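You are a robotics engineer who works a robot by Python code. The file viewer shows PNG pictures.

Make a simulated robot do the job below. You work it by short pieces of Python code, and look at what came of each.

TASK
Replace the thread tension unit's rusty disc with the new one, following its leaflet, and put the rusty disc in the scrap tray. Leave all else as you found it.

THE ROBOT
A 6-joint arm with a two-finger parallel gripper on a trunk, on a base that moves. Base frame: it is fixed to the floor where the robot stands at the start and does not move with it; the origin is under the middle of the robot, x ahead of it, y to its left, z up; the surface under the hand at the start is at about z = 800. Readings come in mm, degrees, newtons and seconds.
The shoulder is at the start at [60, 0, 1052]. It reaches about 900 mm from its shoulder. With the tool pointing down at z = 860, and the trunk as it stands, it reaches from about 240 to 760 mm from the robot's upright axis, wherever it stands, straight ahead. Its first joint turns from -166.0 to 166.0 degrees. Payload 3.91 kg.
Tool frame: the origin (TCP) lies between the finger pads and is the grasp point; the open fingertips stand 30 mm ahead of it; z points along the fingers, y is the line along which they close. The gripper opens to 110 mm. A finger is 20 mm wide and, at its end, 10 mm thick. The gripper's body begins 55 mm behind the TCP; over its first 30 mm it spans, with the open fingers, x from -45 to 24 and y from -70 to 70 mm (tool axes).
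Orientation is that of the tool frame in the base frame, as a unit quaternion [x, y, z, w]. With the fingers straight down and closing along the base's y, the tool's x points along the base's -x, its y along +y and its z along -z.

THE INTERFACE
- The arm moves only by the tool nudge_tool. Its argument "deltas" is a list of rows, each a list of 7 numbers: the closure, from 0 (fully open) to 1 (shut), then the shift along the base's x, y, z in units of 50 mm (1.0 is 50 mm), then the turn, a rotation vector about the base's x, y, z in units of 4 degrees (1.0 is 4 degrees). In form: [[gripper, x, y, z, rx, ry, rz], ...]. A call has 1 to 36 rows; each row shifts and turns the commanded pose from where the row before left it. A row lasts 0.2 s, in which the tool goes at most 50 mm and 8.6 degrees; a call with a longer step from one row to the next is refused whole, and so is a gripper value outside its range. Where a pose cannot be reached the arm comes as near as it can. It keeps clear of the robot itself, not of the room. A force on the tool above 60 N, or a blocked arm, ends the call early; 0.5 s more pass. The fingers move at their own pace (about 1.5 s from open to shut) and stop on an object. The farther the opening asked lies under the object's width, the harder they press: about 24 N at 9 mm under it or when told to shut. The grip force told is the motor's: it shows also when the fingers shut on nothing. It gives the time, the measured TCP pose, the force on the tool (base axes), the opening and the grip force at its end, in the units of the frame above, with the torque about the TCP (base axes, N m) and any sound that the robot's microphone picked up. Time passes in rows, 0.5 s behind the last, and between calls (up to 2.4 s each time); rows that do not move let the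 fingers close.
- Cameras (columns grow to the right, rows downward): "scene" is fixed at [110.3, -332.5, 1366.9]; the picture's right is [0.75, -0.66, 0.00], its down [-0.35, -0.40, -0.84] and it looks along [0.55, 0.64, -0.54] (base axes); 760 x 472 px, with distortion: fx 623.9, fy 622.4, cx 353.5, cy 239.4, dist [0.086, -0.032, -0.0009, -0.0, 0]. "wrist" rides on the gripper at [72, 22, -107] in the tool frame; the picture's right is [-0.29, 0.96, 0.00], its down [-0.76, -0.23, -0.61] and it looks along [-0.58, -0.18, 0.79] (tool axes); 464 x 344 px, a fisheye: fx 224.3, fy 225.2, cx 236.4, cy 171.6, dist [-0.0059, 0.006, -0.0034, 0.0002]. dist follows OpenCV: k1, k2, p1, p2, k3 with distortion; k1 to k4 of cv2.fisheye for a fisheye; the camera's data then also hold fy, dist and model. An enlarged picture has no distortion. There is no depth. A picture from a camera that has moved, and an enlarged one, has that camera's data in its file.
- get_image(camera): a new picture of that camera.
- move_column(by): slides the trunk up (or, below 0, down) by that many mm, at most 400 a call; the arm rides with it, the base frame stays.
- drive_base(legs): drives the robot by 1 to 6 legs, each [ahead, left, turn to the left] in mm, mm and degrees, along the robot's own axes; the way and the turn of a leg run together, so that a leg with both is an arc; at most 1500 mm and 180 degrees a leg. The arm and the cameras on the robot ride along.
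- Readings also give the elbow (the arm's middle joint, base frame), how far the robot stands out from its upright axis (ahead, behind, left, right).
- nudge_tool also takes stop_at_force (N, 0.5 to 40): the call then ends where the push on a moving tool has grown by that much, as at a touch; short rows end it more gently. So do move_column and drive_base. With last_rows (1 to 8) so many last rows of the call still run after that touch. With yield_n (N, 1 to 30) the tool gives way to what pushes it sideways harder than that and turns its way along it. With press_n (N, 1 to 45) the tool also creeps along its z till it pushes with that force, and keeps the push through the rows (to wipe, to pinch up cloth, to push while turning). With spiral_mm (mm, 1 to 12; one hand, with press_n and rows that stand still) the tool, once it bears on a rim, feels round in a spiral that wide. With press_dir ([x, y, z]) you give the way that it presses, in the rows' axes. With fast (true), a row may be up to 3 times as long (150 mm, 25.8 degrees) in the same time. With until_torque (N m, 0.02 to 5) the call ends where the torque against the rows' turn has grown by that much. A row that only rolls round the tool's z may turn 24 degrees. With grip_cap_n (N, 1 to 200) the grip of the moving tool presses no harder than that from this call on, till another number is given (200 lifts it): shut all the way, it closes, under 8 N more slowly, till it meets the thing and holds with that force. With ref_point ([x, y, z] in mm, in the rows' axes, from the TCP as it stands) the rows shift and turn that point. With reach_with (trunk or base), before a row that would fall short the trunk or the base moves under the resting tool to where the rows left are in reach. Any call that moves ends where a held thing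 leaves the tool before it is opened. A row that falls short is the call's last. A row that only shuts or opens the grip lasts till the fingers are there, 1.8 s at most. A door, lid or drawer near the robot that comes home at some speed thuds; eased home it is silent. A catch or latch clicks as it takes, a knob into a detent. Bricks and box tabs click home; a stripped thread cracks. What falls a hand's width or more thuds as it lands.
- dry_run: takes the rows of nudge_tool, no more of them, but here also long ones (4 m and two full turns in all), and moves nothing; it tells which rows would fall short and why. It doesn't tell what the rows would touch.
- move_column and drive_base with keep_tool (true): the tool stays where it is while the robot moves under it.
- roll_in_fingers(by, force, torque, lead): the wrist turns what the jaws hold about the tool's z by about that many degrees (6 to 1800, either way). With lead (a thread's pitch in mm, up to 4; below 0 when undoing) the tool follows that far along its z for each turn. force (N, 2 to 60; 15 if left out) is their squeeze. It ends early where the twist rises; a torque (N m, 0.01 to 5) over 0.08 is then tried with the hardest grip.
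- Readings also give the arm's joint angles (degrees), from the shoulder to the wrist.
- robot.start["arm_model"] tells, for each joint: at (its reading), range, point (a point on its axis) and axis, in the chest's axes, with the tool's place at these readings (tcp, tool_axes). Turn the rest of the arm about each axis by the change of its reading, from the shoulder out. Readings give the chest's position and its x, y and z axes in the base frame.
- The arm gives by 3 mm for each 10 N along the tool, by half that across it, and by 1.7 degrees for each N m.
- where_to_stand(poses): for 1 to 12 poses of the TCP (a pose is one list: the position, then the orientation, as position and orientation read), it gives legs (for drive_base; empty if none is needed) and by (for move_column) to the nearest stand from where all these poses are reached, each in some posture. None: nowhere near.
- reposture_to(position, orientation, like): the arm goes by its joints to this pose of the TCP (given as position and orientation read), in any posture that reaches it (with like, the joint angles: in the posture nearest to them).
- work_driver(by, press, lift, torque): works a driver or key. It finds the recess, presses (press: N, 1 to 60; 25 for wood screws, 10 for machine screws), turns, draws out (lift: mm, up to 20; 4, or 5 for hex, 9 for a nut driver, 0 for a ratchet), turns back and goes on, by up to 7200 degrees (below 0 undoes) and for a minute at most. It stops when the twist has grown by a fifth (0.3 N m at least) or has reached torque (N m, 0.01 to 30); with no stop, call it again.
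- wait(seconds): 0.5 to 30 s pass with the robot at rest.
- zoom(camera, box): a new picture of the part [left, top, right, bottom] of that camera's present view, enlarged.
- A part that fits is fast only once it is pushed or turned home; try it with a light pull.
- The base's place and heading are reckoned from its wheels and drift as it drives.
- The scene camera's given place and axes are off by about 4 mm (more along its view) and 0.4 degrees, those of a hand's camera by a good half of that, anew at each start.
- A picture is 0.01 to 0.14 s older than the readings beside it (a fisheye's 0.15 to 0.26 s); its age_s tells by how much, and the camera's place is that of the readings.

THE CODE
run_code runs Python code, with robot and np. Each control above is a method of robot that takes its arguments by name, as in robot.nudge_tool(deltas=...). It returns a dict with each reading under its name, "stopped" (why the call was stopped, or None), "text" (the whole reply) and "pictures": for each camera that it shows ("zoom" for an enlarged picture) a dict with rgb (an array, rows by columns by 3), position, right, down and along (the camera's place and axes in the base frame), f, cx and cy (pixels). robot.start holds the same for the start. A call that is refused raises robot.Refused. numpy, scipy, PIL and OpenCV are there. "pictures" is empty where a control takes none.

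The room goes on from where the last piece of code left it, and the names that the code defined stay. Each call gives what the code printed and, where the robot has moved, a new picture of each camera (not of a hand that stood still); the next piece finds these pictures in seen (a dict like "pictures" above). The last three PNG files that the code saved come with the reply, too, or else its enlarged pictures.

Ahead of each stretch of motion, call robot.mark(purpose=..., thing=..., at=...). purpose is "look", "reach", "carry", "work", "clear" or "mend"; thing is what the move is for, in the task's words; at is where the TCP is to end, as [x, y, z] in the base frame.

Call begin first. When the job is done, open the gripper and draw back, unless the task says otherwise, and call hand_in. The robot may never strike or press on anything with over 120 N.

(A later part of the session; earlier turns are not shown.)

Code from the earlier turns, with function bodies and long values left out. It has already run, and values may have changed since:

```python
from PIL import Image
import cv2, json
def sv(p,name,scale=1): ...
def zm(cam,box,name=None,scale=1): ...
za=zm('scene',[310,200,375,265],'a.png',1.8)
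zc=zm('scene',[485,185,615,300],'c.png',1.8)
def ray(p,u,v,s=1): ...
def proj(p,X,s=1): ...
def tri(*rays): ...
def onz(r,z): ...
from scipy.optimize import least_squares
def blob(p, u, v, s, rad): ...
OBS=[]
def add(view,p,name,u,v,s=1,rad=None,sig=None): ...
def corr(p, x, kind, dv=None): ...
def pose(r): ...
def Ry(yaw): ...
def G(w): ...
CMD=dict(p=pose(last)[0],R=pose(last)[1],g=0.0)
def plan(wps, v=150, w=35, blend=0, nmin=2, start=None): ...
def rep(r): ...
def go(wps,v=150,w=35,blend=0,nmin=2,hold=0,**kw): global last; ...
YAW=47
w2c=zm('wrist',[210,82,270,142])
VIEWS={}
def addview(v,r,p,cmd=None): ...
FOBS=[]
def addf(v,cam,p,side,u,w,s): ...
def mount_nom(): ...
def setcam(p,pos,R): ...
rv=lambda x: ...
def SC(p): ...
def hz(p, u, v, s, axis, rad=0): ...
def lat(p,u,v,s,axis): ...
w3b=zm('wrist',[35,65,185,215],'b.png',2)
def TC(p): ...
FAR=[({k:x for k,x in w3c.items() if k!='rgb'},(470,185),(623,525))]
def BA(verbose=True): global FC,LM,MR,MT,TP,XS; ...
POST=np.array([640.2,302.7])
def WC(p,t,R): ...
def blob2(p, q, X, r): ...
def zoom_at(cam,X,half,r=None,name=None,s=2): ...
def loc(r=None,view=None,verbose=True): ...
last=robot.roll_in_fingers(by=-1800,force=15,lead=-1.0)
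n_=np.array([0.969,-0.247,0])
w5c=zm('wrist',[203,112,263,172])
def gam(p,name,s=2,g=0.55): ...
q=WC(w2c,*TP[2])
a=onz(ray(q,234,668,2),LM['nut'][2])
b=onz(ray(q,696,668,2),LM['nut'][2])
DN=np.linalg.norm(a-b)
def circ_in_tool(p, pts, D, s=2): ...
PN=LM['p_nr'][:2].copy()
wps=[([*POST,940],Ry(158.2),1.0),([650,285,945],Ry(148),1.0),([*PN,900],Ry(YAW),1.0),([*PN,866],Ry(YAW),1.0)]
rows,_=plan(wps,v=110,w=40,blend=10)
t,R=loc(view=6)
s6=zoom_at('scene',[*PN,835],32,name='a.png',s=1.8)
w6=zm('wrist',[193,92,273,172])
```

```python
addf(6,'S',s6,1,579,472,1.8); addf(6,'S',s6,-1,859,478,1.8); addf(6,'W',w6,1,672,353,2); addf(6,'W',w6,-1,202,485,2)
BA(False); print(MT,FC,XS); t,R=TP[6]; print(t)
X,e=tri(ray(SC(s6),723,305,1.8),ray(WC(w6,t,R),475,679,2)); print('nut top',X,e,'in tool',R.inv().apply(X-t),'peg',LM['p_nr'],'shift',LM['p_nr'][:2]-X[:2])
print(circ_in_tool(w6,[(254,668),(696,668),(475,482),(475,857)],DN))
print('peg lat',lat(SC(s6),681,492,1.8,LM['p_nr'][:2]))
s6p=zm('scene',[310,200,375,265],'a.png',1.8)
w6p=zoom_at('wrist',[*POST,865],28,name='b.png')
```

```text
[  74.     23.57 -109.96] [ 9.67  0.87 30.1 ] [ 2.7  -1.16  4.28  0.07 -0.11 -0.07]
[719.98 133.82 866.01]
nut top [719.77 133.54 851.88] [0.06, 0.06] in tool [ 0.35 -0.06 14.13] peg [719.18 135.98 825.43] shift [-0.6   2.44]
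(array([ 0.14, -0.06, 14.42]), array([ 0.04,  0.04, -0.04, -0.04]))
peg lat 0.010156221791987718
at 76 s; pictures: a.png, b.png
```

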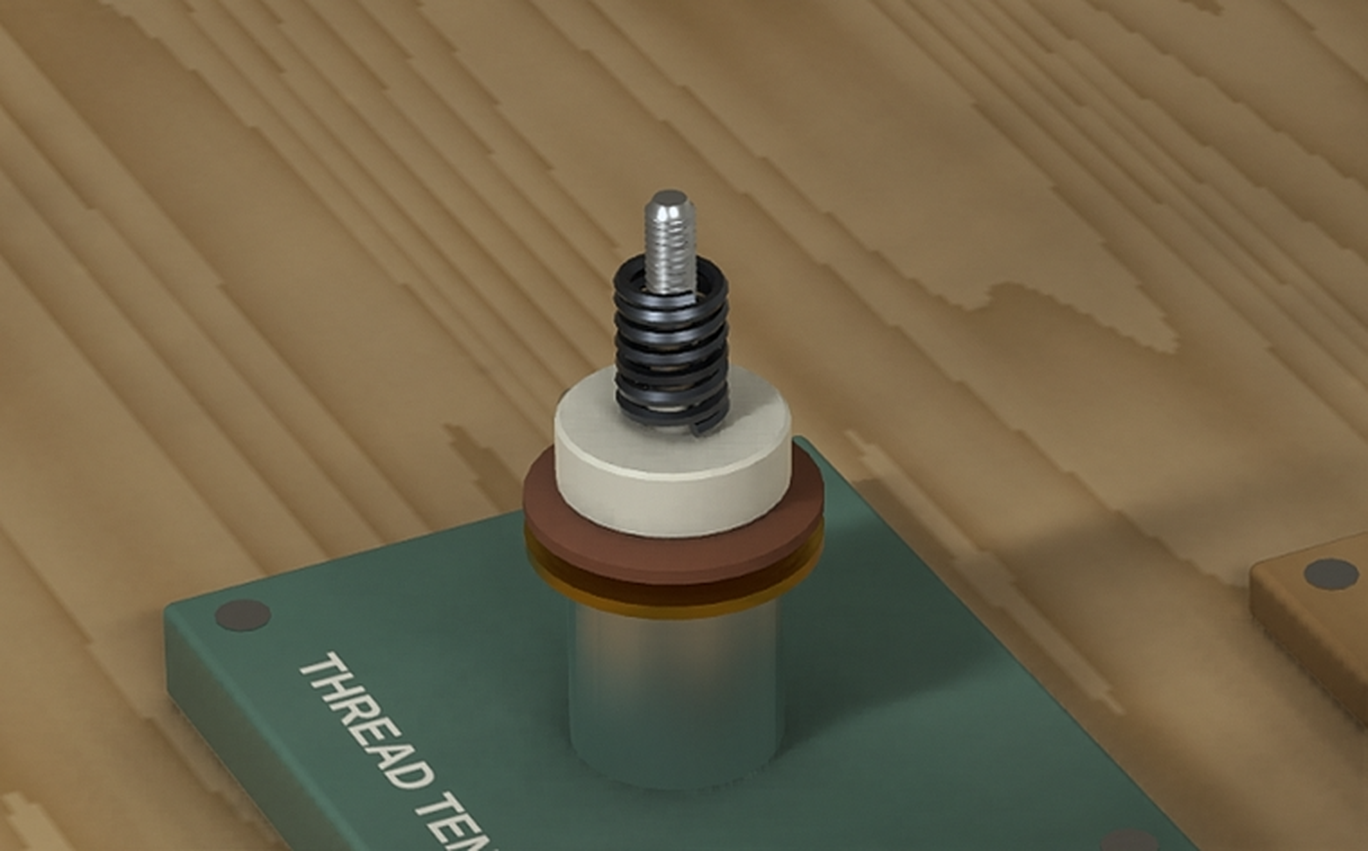

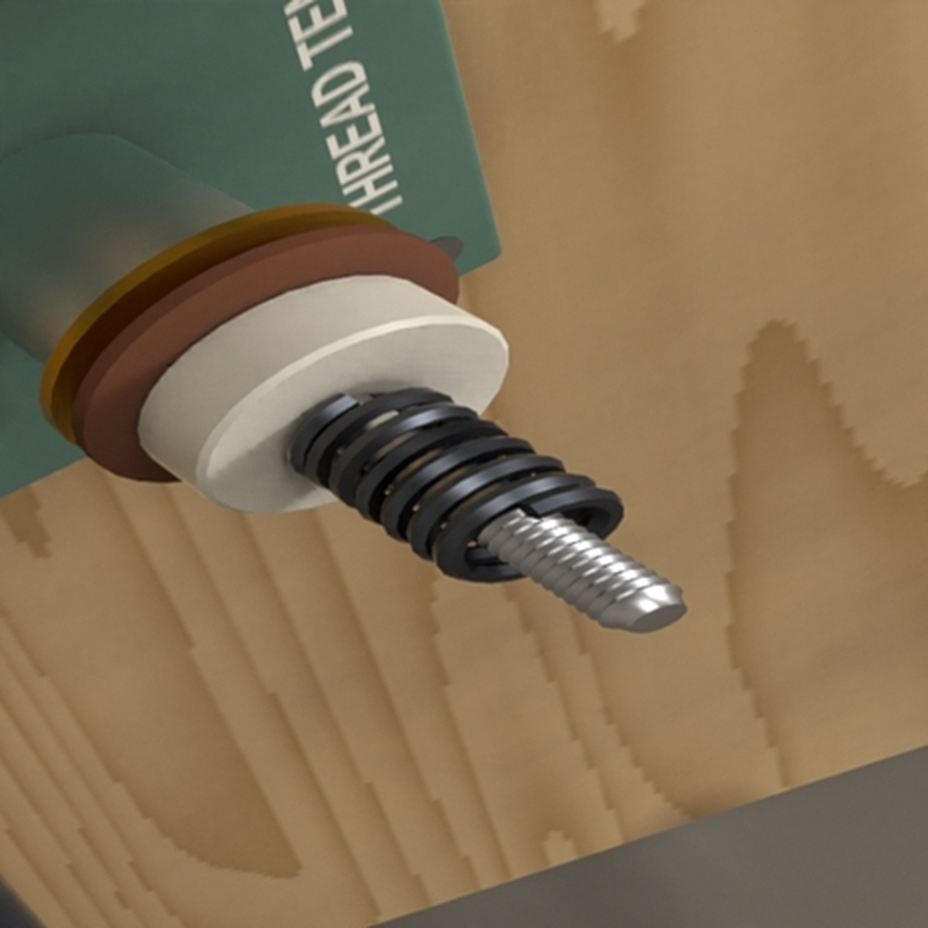

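```python
add('S',s6p,'post',670,197.5,1.8); add(6,w6p,'post',660,617,2)
def rel(rows_mm,g=None,**kw):
    # rows of [dx,dy,dz] in mm
    global last
    g=CMD['g'] if g is None else g
    rows=[[float(g)]+[float(x)/50 for x in d]+[0,0,0] for d in rows_mm]
    last=robot.nudge_tool(deltas=rows,**kw); CMD['p']=CMD['p']+np.sum(rows_mm,0); CMD['g']=g
    rep(last)
    if last['stopped']: CMD['p'][2]=last['position'][2]
    return last
rel([[-0.4,1.6,-1.5],[-0.2,0.85,-2.5],[0,0,-2.5],[0,0,-2],[0,0,-2],[0,0,-2],[0,0,-2],[0,0,-1.5]]+[[0,0,-0.8]]*5,stop_at_force=3)
t,R=loc()
s7=zoom_at('scene',[*PN,835],32,name='a.png',s=1.8)
```

```text
t 78.6 pos [719.7 138.1 845.8] err [ 0.66  0.59 -0.2 ] rot err [ 0.15 -0.06  0.03] F [0.8, -0.6, 0.3] T [0.0, -0.06, -0.02] w 29.0 gf 12.6 stop None
    joint angles: [6.0, 56.0, 0.0, 71.7, 0.1, 52.2, -53.5]
    joints allow a turn about the tool's z of: [220.0, -120.0]
loc ['b_fr', 'b_nr', 'u_fl', 'u_fr', 'u_nr'] res 0.8 d [-0.15 -0.59  0.33 -0.11 -0.02 -0.01] tcp [719.55 137.51 846.13] tip [719.59 137.54 816.13] z axis [0.08 0.04]
at 79 s; pictures: scene, wrist, a.png
```

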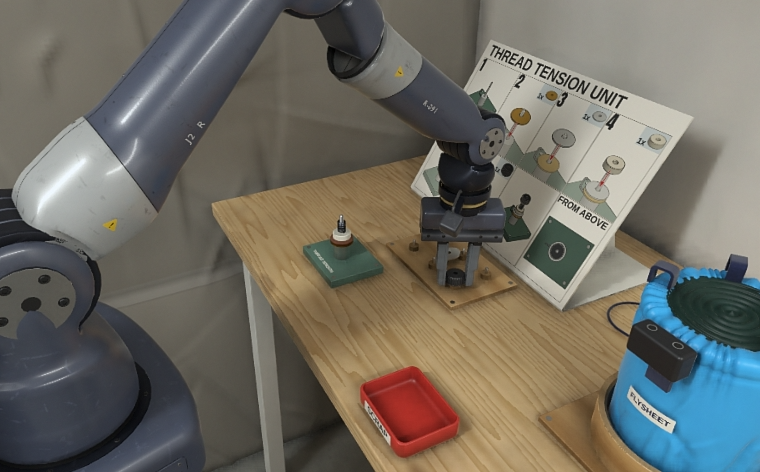

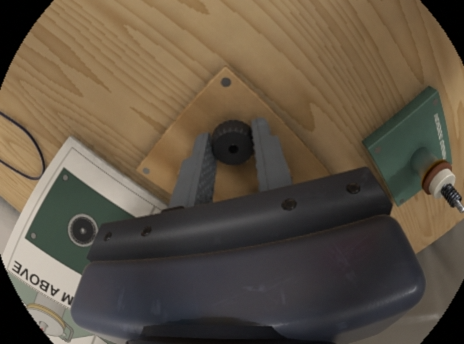

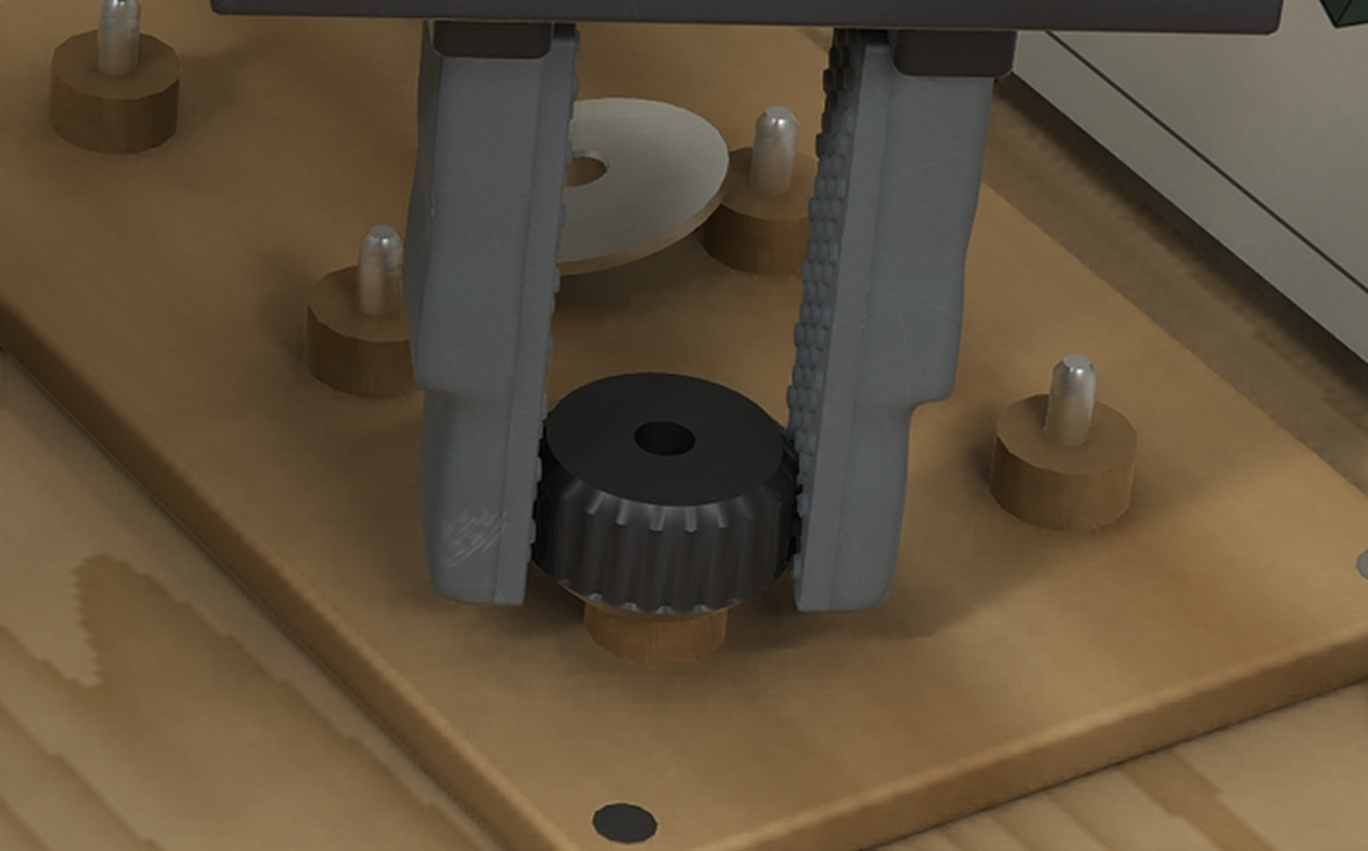

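```python
NUT_PARK=CMD['p'].copy()
BA(False); POST=LM['post'][:2].copy(); print(LM['post'],LM['nut'],np.mean([LM[n] for n in LM if n.startswith('u_')],0),LM['p_nr'])
q=SC(za)
HZ={n:hz(q,672,v,1.8,POST,rad) for n,v,rad in [('nut top',143,0),('spring top',275,0),('spacer top',473,13.3),('spacer bot',538,14),('rust rim top',572,18),('rust rim bot',585,18),('brass top',606,18)]}; print(HZ)
def grip(w,**kw):
    global last
    g=1.0 if w==0 else G(w)
    last=robot.nudge_tool(deltas=[[g,0,0,0,0,0,0]],**kw); CMD['g']=g; rep(last); return last
robot.mark(purpose='clear',thing="thread tension unit's nut",at=[*NUT_PARK[:2],878])
grip(40)
robot.mark(purpose='reach',thing="thread tension unit's spring",at=[*POST,894])
go([([*NUT_PARK[:2],885],None,G(40)),([670,245,932],None,G(30)),([*POST,932],None,G(26)),([*POST,894],None,G(26))],v=130,blend=12,hold=1); P8=last
t,R=loc(view=8); print('post in tool',R.inv().apply([*POST,870]-t))
s8=zm('scene',[310,200,375,265],'a.png',1.8)
w8=zm('wrist',[193,92,273,172]); gam(w8,'b.png');
```

```text
[640.12 302.75 888.24] [640.03 302.72 895.75] [640.29 303.02 813.83] [719.15 135.98 825.45]
{'nut top': np.float64(895.5892091271132), 'spring top': np.float64(877.7960942066243), 'spacer top': np.float64(858.7488542260501), 'spacer bot': np.float64(850.1739425775098), 'rust rim top': np.float64(847.994433696206), 'rust rim bot': np.float64(846.180287456269), 'brass top': np.float64(843.2419595935172)}
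t 79.6 pos [718.4 137.4 844.8] err [-0.64 -0.11 -1.2 ] rot err [0.11 0.05 0.03] F [-0.1, 0.7, 1.2] T [0.01, -0.03, 0.01] w 39.9 gf 0.0 stop None
    mean force: [0.84, -0.43, 1.14]
    joint angles: [6.0, 56.0, 0.0, 71.8, 0.1, 52.1, -53.4]
    joints allow a turn about the tool's z of: [220.0, -120.0]
t 82.6 pos [640.  303.4 892. ] err [-0.12  0.65 -2.  ] rot err [-0.51  0.03  0.03] F [-0.5, 0.5, 0.2] T [0.0, -0.02, 0.04] w 26.8 gf 0.0 stop None
    joint angles: [-13.9, 43.0, 0.0, 87.6, -0.6, 49.4, -33.2]
    joints allow a turn about the tool's z of: [200.0, -140.0]
loc ['b_fr', 'b_nl', 'b_nr', 'u_fl', 'u_fr', 'u_nl', 'u_nr'] res 1.5 d [-1.12 -0.39  5.13 -0.01 -0.06 -0.01] tcp [638.88 303.01 897.13] tip [638.9  302.74 867.13] z axis [ 0.03 -0.53]
post in tool [-0.83 -0.9  27.13]
at 83 s; pictures: scene, wrist, a.png, b.png
```

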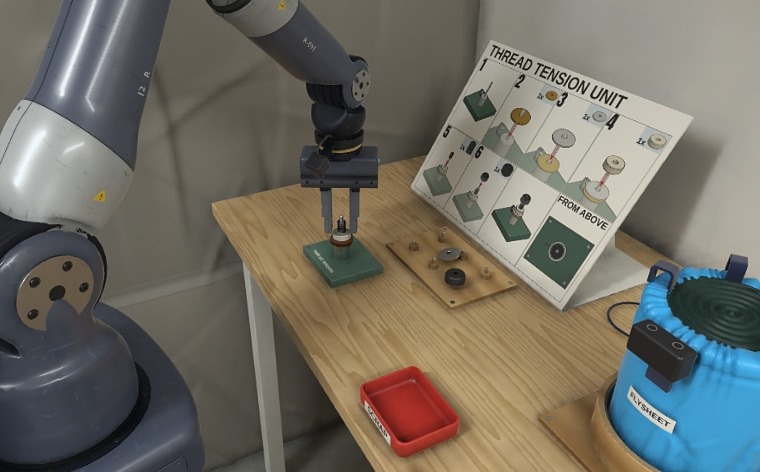

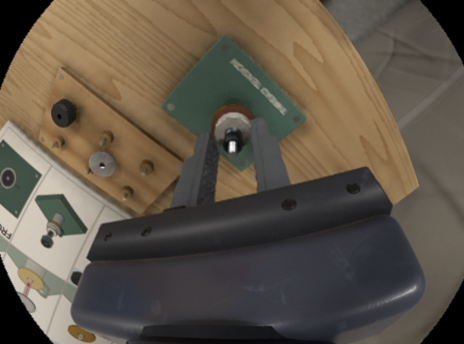

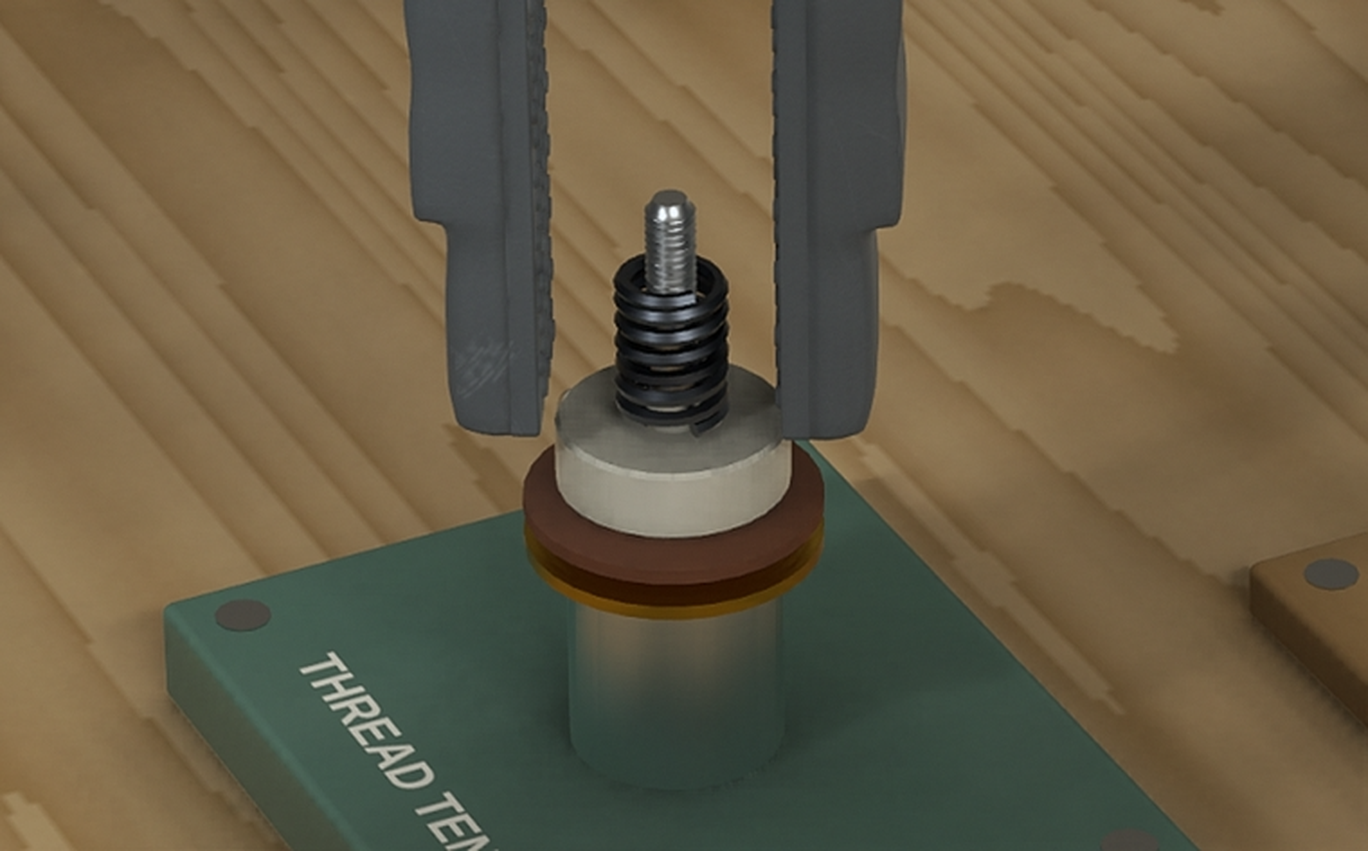

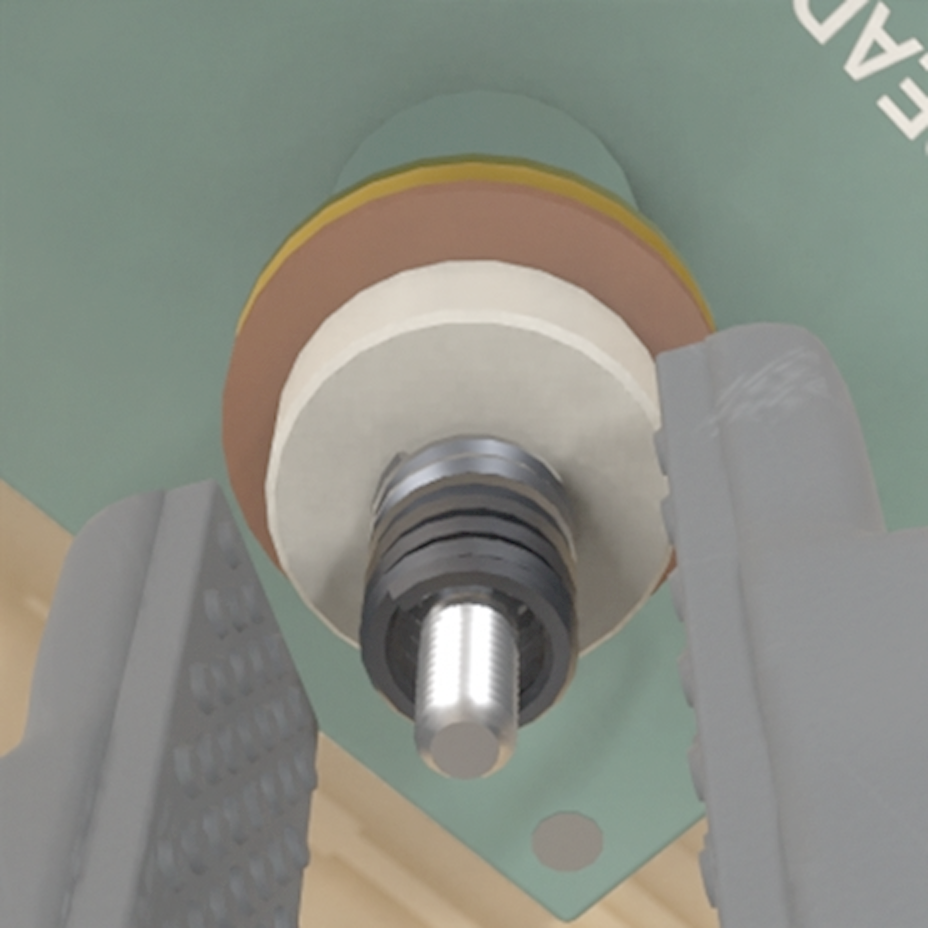

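```python
print(hz(SC(s8),661,436.5,1.8,POST,9.7), w8['age_s'], w8['position'], WC(w8,*pose(P8))['position'])
t,R=loc()
g=robot.get_image(camera='wrist'); print(g['text'],{k:v for k,v in g.items() if k not in('pictures','text')},g['pictures']['wrist']['position'],g['pictures']['wrist']['age_s'])
for n,(a,b) in dict(L=((539,435),(657,357)),Rr=((783,438),(215,480))).items(): print(tri(ray(SC(s8),*a,1.8),ray(WC(w8,t,R),*b,2)))
print(P8['text'])
```

```text
861.5628060005798 0.235 [574.5 266.  999.2] [ 572.39  266.3  1002.35]
loc ['b_fr', 'b_nl', 'b_nr', 'u_fl', 'u_fr', 'u_nl', 'u_nr'] res 1.5 d [-1.12 -0.39  5.13 -0.01 -0.06 -0.01] tcp [638.88 303.01 897.13] tip [638.9  302.74 867.13] z axis [ 0.03 -0.53]
taken {'stopped': None, 'taken': ''} [574.5 266.  999.2] 0.235
(array([624.02, 307.54, 860.1 ]), [0.27, 0.27])
(array([644.98, 287.03, 861.18]), [0.91, 0.91])
time: 82.6
position: [640.0, 303.4, 892.0]
orientation: [-0.399, 0.917, -0.004, -0.002]
wrist_force: [-0.5, 0.5, 0.2]
wrist_torque: [0.0, -0.02, 0.04]
gripper_width: 26.8
grip_force: 0.0
joint angles: [-13.9, 43.0, 0.0, 87.6, -0.6, 49.4, -33.2]
elbow: [408.4, 247.9, 1338.9]
joints allow a turn about the tool's z of: [200.0, -140.0]
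trunk travel left (down, up): [-492.0, 98.0]
robot x, y, heading: [127.9, 197.1, -0.4]
stands out: [567.0, 296.0, 296.0, 296.0]
chest position: [129.7, 197.1, 1052.4]
chest axes: [[1.0, -0.0063, -0.0009], [0.0063, 1.0, -0.0007], [0.0009, 0.0007, 1.0]]
at 83 s; pictures: 120_zoom.png, 121_zoom.png, 122_zoom.png
```

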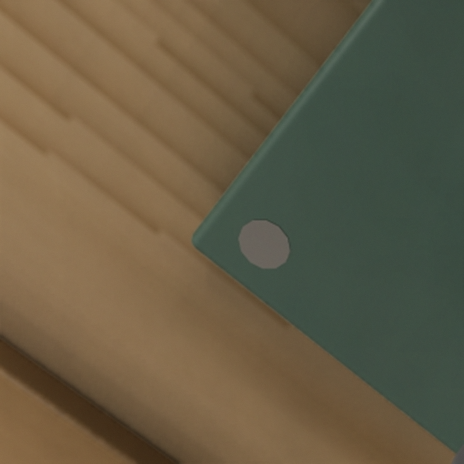

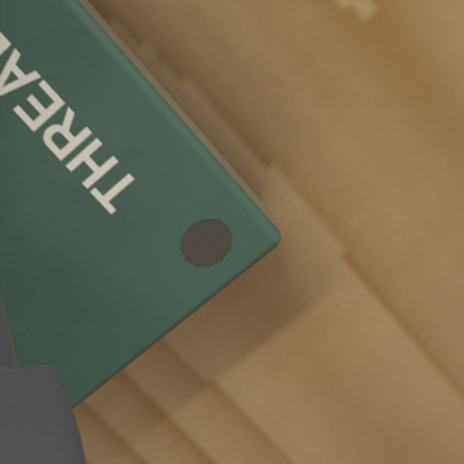

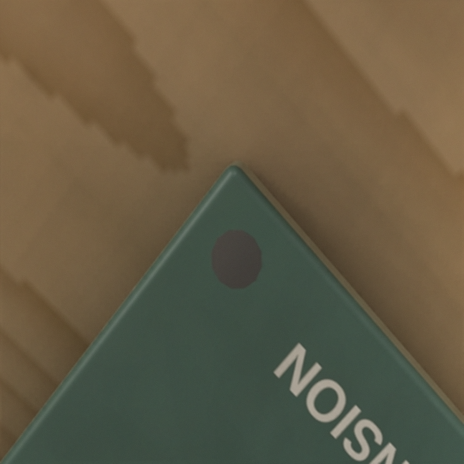

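```python
def settle(s=0.5):
    global last
    last=robot.wait(seconds=s); rep(last); return last
P8=settle()
OBS[:]=[o for o in OBS if o[0]!=8]; VIEWS.pop(8)
t,R=loc(view=8); print('post in tool',R.inv().apply([*POST,870]-t))
s8=zm('scene',[310,200,375,265],'a.png',1.8)
w8=zm('wrist',[193,92,273,172]); gam(w8,'b.png');
w8b=zm('wrist',[30,70,180,220],'c.png',2)
```

```text
t 83.1 pos [640.  303.3 892.3] err [-0.12  0.55 -1.7 ] rot err [-0.36 -0.03  0.18] F [-0.2, 0.0, 0.5] T [-0.01, 0.0, 0.01] w 26.8 gf 0.1 stop None
    mean force: [0.22, -0.08, -0.18]
    joint angles: [-13.9, 42.9, 0.0, 87.6, -0.5, 49.4, -33.2]
loc ['b_fl', 'b_fr', 'b_nl', 'b_nr', 'u_fl', 'u_fr', 'u_nl', 'u_nr'] res 1.1 d [-1.32 -0.52  0.1  -0.08 -0.06 -0.13] tcp [638.68 302.78 892.4 ] tip [638.73 302.55 862.4 ] z axis [ 0.09 -0.44]
post in tool [-1.06 -0.93 22.4 ]
at 83 s; pictures: scene, wrist, a.png, b.png, c.png
```

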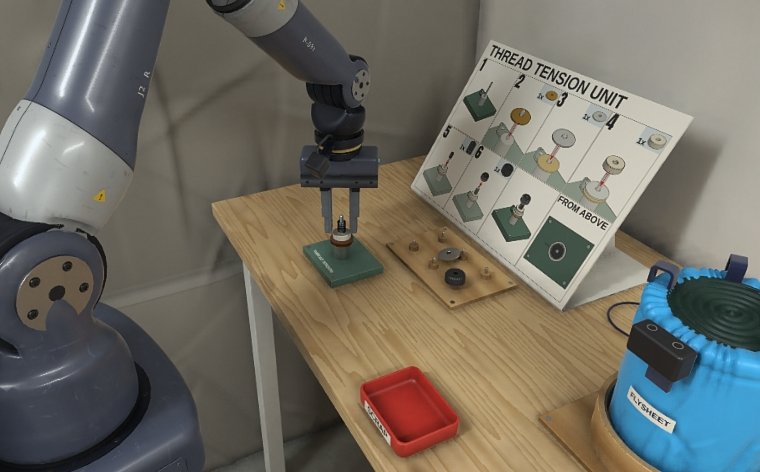

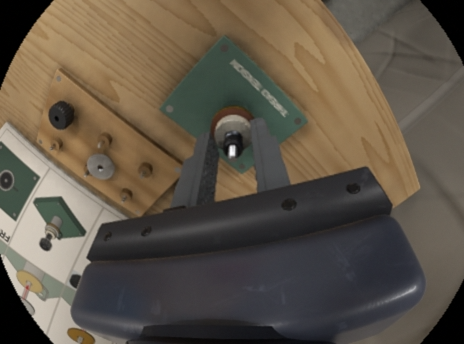

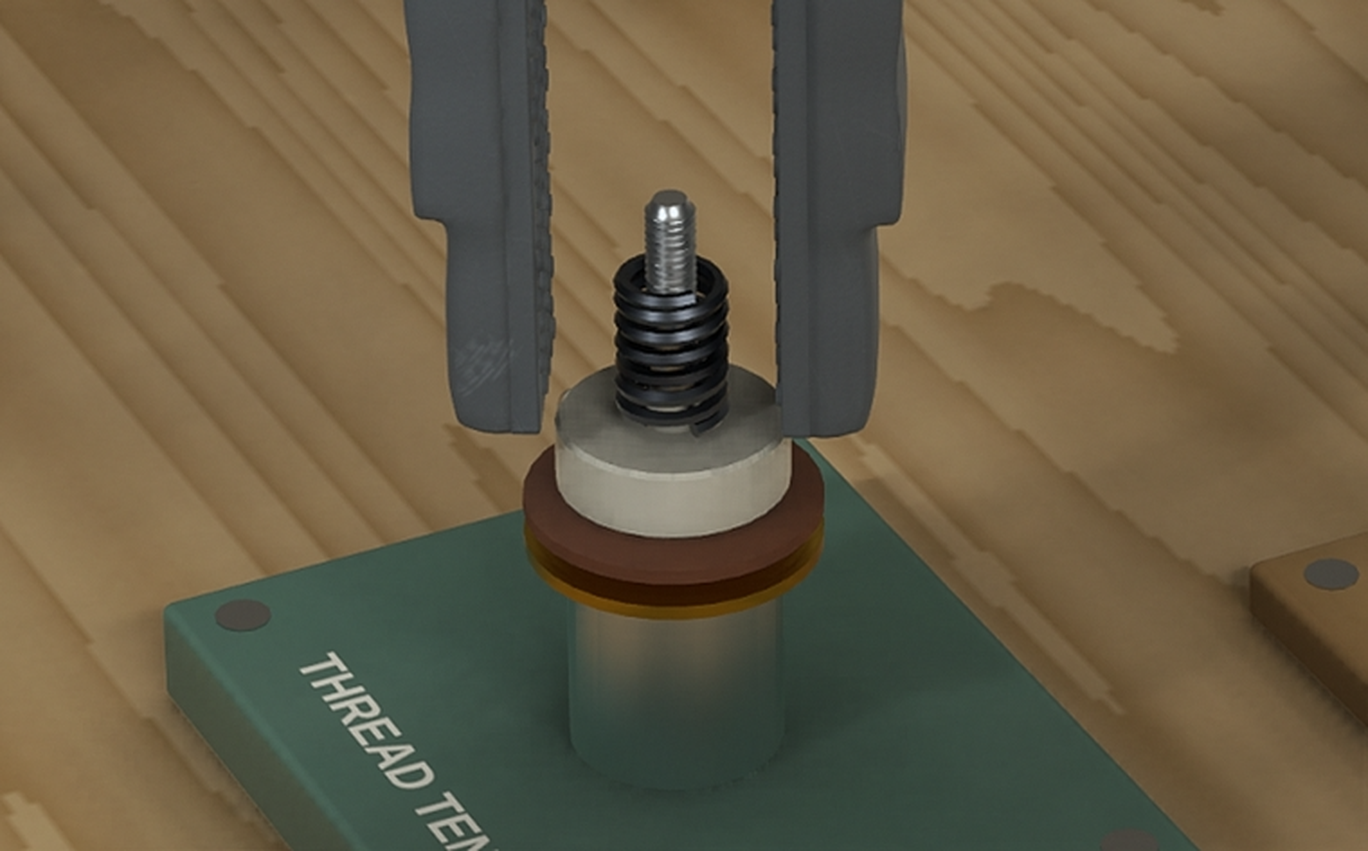

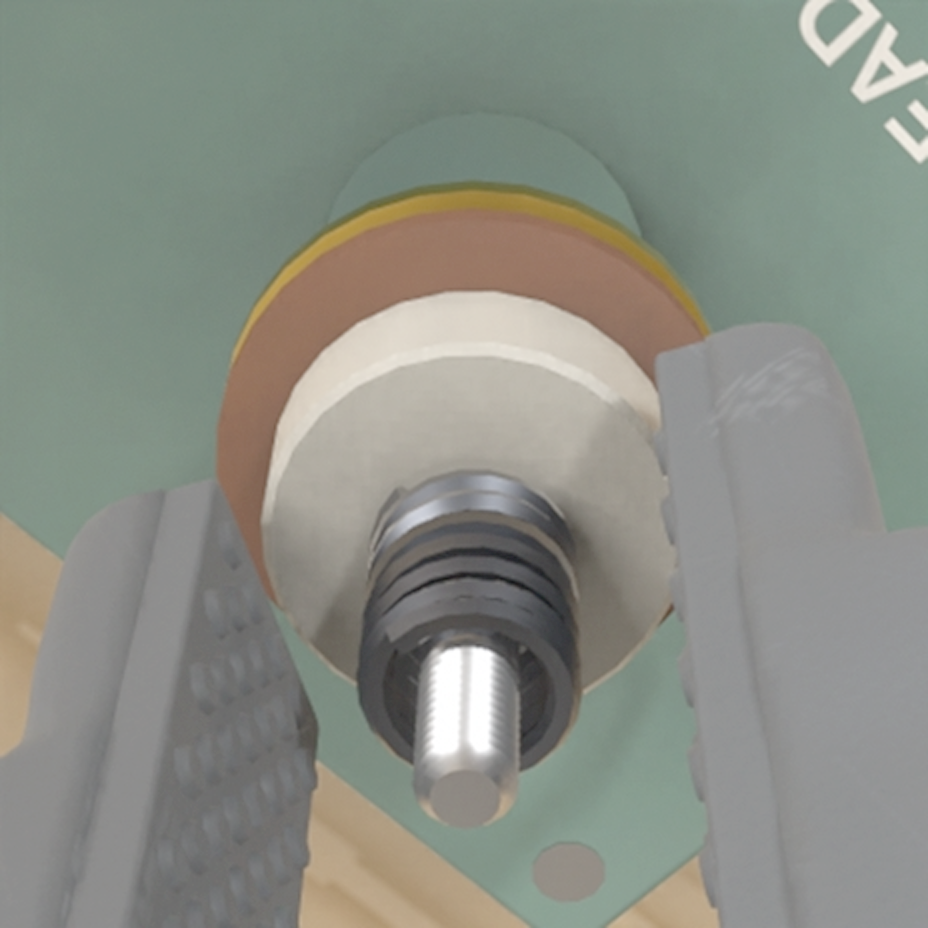

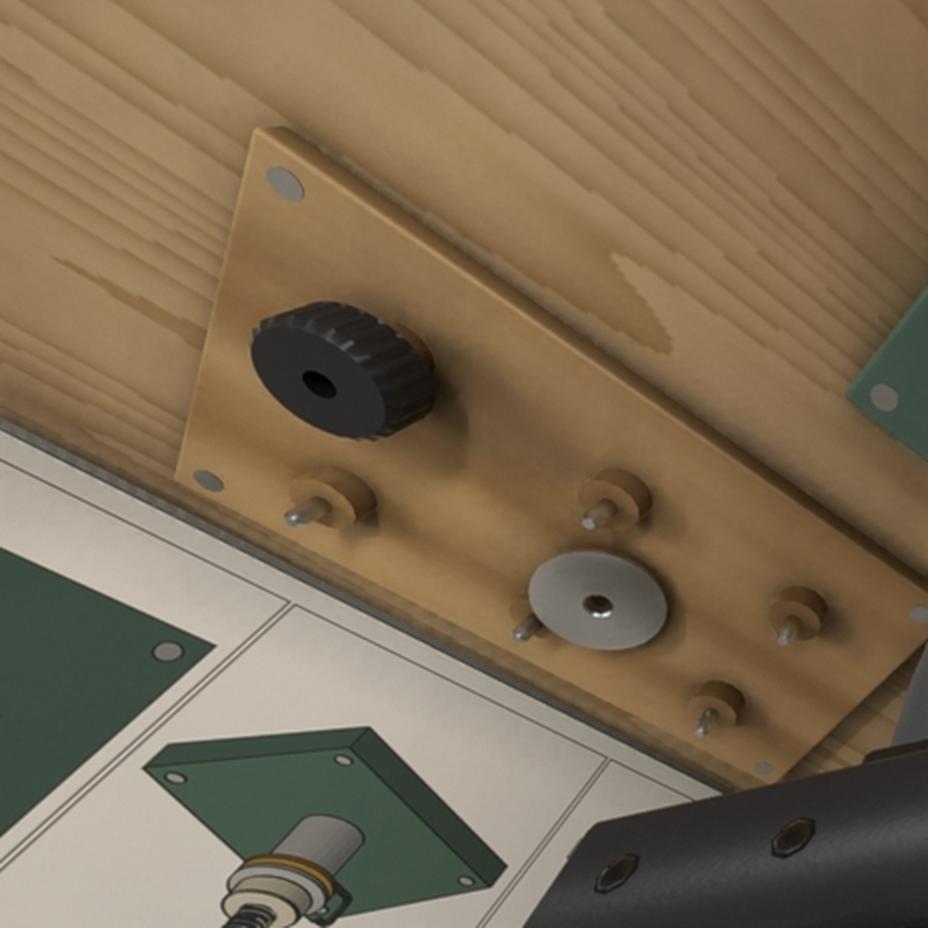

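```python
addf(8,'S',s8,1,539.5,433,1.8); addf(8,'S',s8,-1,783.5,436,1.8); addf(8,'W',w8,1,657,357,2); addf(8,'W',w8,-1,216,480,2); add(8,w8,'post',465,798,2)
for v in (2,3,6): VIEWS[v]['lag']=1.5
def BA(verbose=True):
    global XS,MT,MR,LM,TP,FC
    names=sorted({o[2] for o in OBS}); views=sorted(VIEWS); mt,mR=mount_nom(); nv=len(views)
    L0=[LM[n] if n in LM else tri(*[ray(o[1],o[3],o[4]) for o in OBS if o[2]==n])[0] for n in names]
    x0=np.concatenate([np.zeros(12),[9.5,1,30],np.zeros(7*nv),np.ravel(L0)])
    def un(x): return x[:6],x[6:12],x[12:15],{v:x[15+7*i:22+7*i] for i,v in enumerate(views)},dict(zip(names,x[15+7*nv:].reshape(-1,3)))
    def f(x):
        xs,xw,fc,dv,L=un(x); res=[]
        tp={v:(VIEWS[v]['t']+dv[v][:3],rv(dv[v][3:6])*VIEWS[v]['R']) for v in views}
        cw={v:(t+R.apply(mt+xw[:3])+[0,0,dv[v][6]],R*mR*rv(xw[3:])) for v,(t,R) in tp.items()}
        for v,p,n,u,w,sg in OBS:
            q=corr(p,xs,0) if v=='S' else setcam(p,*cw[v]); res+=list((proj(q,L[n])[0]-[u,w])/sg)
        for v,c,p,sd,u,w in FOBS:
            X=np.array([fc[0],sd*(VIEWS[v]['w']/2+fc[1]),fc[2]])
            if c=='S': q=corr(p,xs,0); X=tp[v][0]+tp[v][1].apply(X)
            else: q=setcam(p,mt+xw[:3],mR*rv(xw[3:]))
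            res+=list((proj(q,X)[0]-[u,w])/[0.8,1.0])
        for p,a,b in FAR:
            q=setcam(p,mt+xw[:3],mR*rv(xw[3:])); res.append((onz(ray(q,*a,2),fc[2])[0]+onz(ray(q,*b,2),fc[2])[0])/2/0.2)
        res+=list(xs/[6,6,8,.4,.5,.4])+list(xw/[2,2,2.5,.25,.25,.25])+list((fc-[9.5,1,30])/[1.5,.5,.05])
        for v in views:
            V=VIEWS[v]; t,R=tp[v]; res+=list(dv[v]/[.7,.7,.6,.12,.12,.12,V.get('lag',0.02)])
            res+=list((t+R.apply(mt)-V['cp'])/.7)+list(np.degrees((R*mR*V['cR'].inv()).as_rotvec())/.12)
        for pre in ('u_','b_','p_'):
            zs=np.array([L[n][2] for n in names if n.startswith(pre)]); res+=list((zs-zs.mean())/0.05)
        return np.array(res)
    s=least_squares(f,x0); XS,xw,FC,dv,LM=un(s.x); MT=mt+xw[:3]; MR=mR*rv(xw[3:])
    TP={v:(VIEWS[v]['t']+dv[v][:3]+[0,0,dv[v][6]],rv(dv[v][3:6])*VIEWS[v]['R']) for v in views}
    print('cost',round(2*s.cost),len(s.fun)-len(x0),'XS',XS,'MT',MT,'FC',FC)
    for i,o in enumerate(OBS):
        if np.abs(s.fun[2*i:2*i+2]).max()>2.5: print('resid',o[0],o[2],s.fun[2*i:2*i+2]*o[5])
    if verbose:
        for v in views: print('dv',v,dv[v],TP[v][0])
        for n in names: print(n,LM[n])
BA(); POST=LM['post'][:2].copy()
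t,R=TP[8]; d=np.array([*POST,0])-(t+R.apply([0,0,22]))*[1,1,0]; print('shift',d)
robot.mark(purpose='reach',thing="thread tension unit's spring",at=[*POST,893])
rel([d+[0,0,0.5]],g=G(20))
grip(0,grip_cap_n=10); P9=settle()
t,R=loc(); print('post in tool',R.inv().apply([*POST,870]-t)); T9=(t,R); SPRING_PICK=CMD['p'].copy()
s9=zm('scene',[310,200,375,265],'a.png',1.8)
w9=zm('wrist',[193,92,273,172]); gam(w9,'b.png');
```

```text
cost 91 192 XS [ 1.83 -1.37  3.81  0.07 -0.05 -0.06] MT [  73.97   23.82 -110.05] FC [ 9.68  0.9  30.  ]
dv 1 [ 0.7   1.23 -0.26  0.09  0.06  0.09 -0.  ] [ 598.7   234.03 1089.44]
dv 2 [ 0.85  0.22 -0.28  0.12 -0.02 -0.04  0.09] [641.55 297.72 950.61]
dv 3 [-0.05 -0.94 -0.46  0.01 -0.02  0.11 -0.15] [638.35 301.46 909.  ]
dv 5 [-0.53 -0.57  0.39  0.11 -0.02  0.    0.  ] [639.67 303.63 917.69]
dv 6 [-0.1  -1.1  -0.24 -0.01  0.04 -0.03  0.24] [720.1 133.7 866.2]
dv 8 [-1.06 -0.53  0.17 -0.05 -0.02 -0.11 -0.  ] [638.94 302.77 892.47]
b_fl [832.77 257.33 807.82]
b_fr [790.12  88.35 807.79]
b_nl [731.48 282.47 807.82]
b_nr [689.15 113.58 807.81]
disc [771.56 195.05 816.78]
nut [640.21 302.79 895.83]
p_fl [801.99 234.89 825.55]
p_fm [787.67 178.6  825.55]
p_fr [773.64 122.35 825.56]
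p_nl [747.73 248.5  825.56]
p_nm [733.46 192.2  825.55]
p_nr [719.28 135.85 825.56]
post [640.37 302.9  888.3 ]
u_fl [687.84 339.69 813.89]
u_fr [665.1  248.37 813.91]
u_nl [615.92 357.64 813.89]
u_nr [593.17 266.34 813.89]
shift [1.42 0.28 0.  ]
t 83.8 pos [639.3 302.6 893.2] err [-2.24 -0.43 -1.3 ] rot err [-0.12 -0.3   0.13] F [-0.1, 0.6, -0.8] T [0.0, 0.02, 0.0] w 19.8 gf 0.1 stop None
    joint angles: [-13.8, 43.0, 0.0, 87.3, -0.4, 49.4, -33.4]
    joints allow a turn about the tool's z of: [200.0, -140.0]
t 85.3 pos [639.1 302.4 893.3] err [-2.44 -0.63 -1.2 ] rot err [-0.12 -0.3   0.13] F [0.5, 0.6, -0.7] T [-0.03, 0.01, 0.0] w 12.9 gf 7.2 stop None
    mean force: [-0.14, 0.04, 0.53]
    joint angles: [-13.8, 43.0, 0.0, 87.3, -0.2, 49.4, -33.5]
    joints allow a turn about the tool's z of: [200.0, -140.0]
t 85.8 pos [639.2 302.3 893.3] err [-2.34 -0.73 -1.2 ] rot err [-0.16 -0.2   0.13] F [1.0, 0.1, 0.9] T [-0.01, 0.01, 0.01] w 12.5 gf 9.0 stop None
    mean force: [0.47, -0.01, 0.38]
    joint angles: [-13.8, 43.0, 0.0, 87.3, -0.3, 49.5, -33.5]
loc ['b_fl', 'b_fr', 'b_nl', 'b_nr', 'u_fr', 'u_nl', 'u_nr'] res 1.1 d [ 1.45  0.48 -0.1   0.04  0.05 -0.05] tcp [640.65 302.78 893.2 ] tip [640.73 302.72 863.2 ] z axis [ 0.15 -0.12]
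post in tool [ 0.11  0.36 23.2 ]
at 86 s; pictures: scene, wrist, a.png, b.png
```

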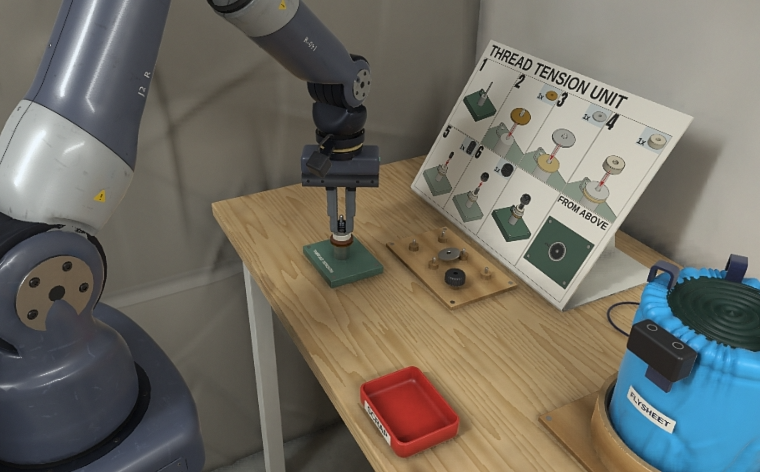

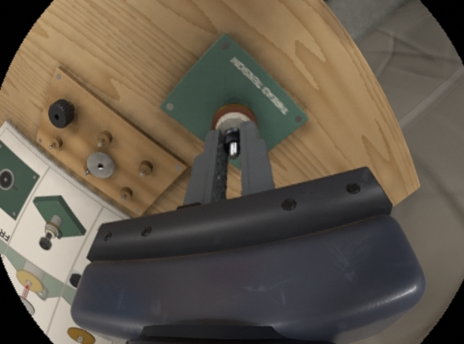

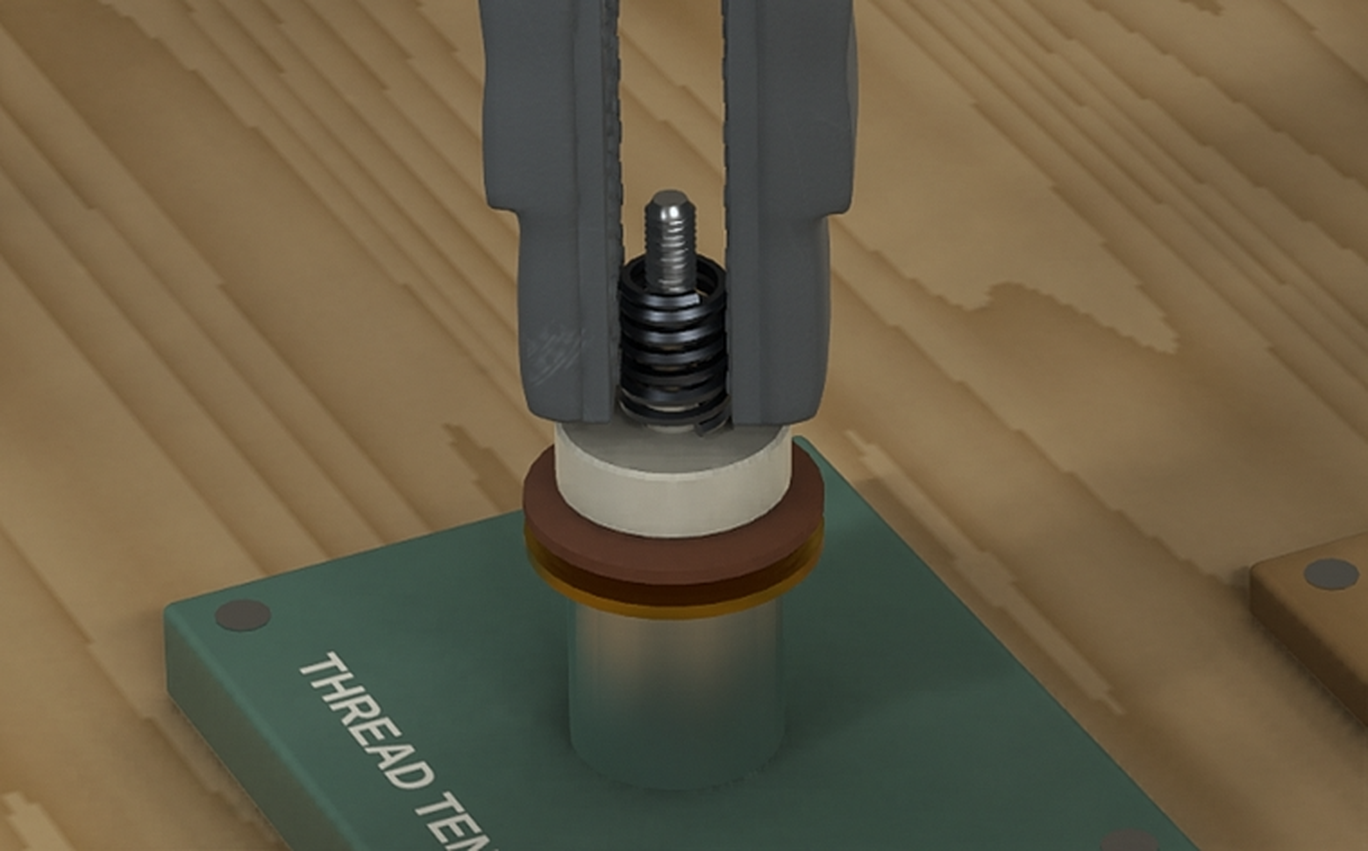

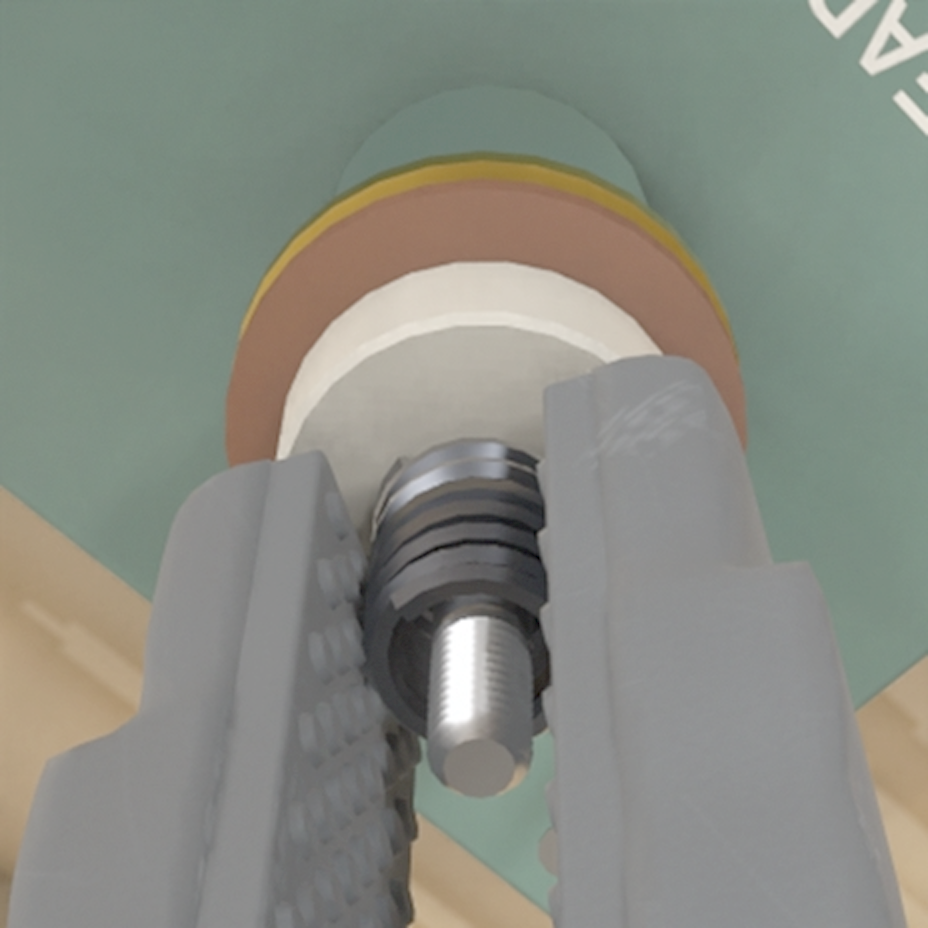

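```python
def rebase(t,R): CMD.update(p=t.copy(),R=R)
rebase(t,R)
PS=LM['p_fr'][:2].copy()
robot.mark(purpose='carry',thing="thread tension unit's spring",at=[*PS,850.5])
go([([*t[:2],940],None,1.0),([665,270,940],Ry(YAW),1.0),([*PS,895],None,1.0),([*PS,864],None,1.0)],v=120,blend=12,hold=3); P10=last
t,R=loc(view=10); print('peg in tool',R.inv().apply(LM['p_fr']-t))
s10=zoom_at('scene',[*PS,835],32,name='a.png',s=1.8)
w10=zm('wrist',[193,92,273,172]); gam(w10,'b.png');
```

```text
t 89.4 pos [773.3 125.  866.1] err [-0.34  2.65  2.1 ] rot err [-0.06 -0.15  0.03] F [0.2, 1.0, -0.8] T [-0.01, 0.03, 0.01] w 12.5 gf 9.6 stop None
    mean force: [-0.33, -0.15, -0.08]
    joint angles: [6.7, 61.2, 0.0, 56.4, 0.0, 62.2, -54.1]
    joints allow a turn about the tool's z of: [220.0, -110.0]
loc ['b_fr', 'b_nl', 'b_nr', 'u_fl', 'u_fr', 'u_nr'] res 1.6 d [ 0.19 -1.72 -0.2  -0.    0.1   0.03] tcp [773.49 123.28 865.9 ] tip [773.52 123.25 835.9 ] z axis [ 0.05 -0.06]
peg in tool [ 0.57 -0.69 40.34]
at 89 s; pictures: scene, wrist, a.png, b.png
```

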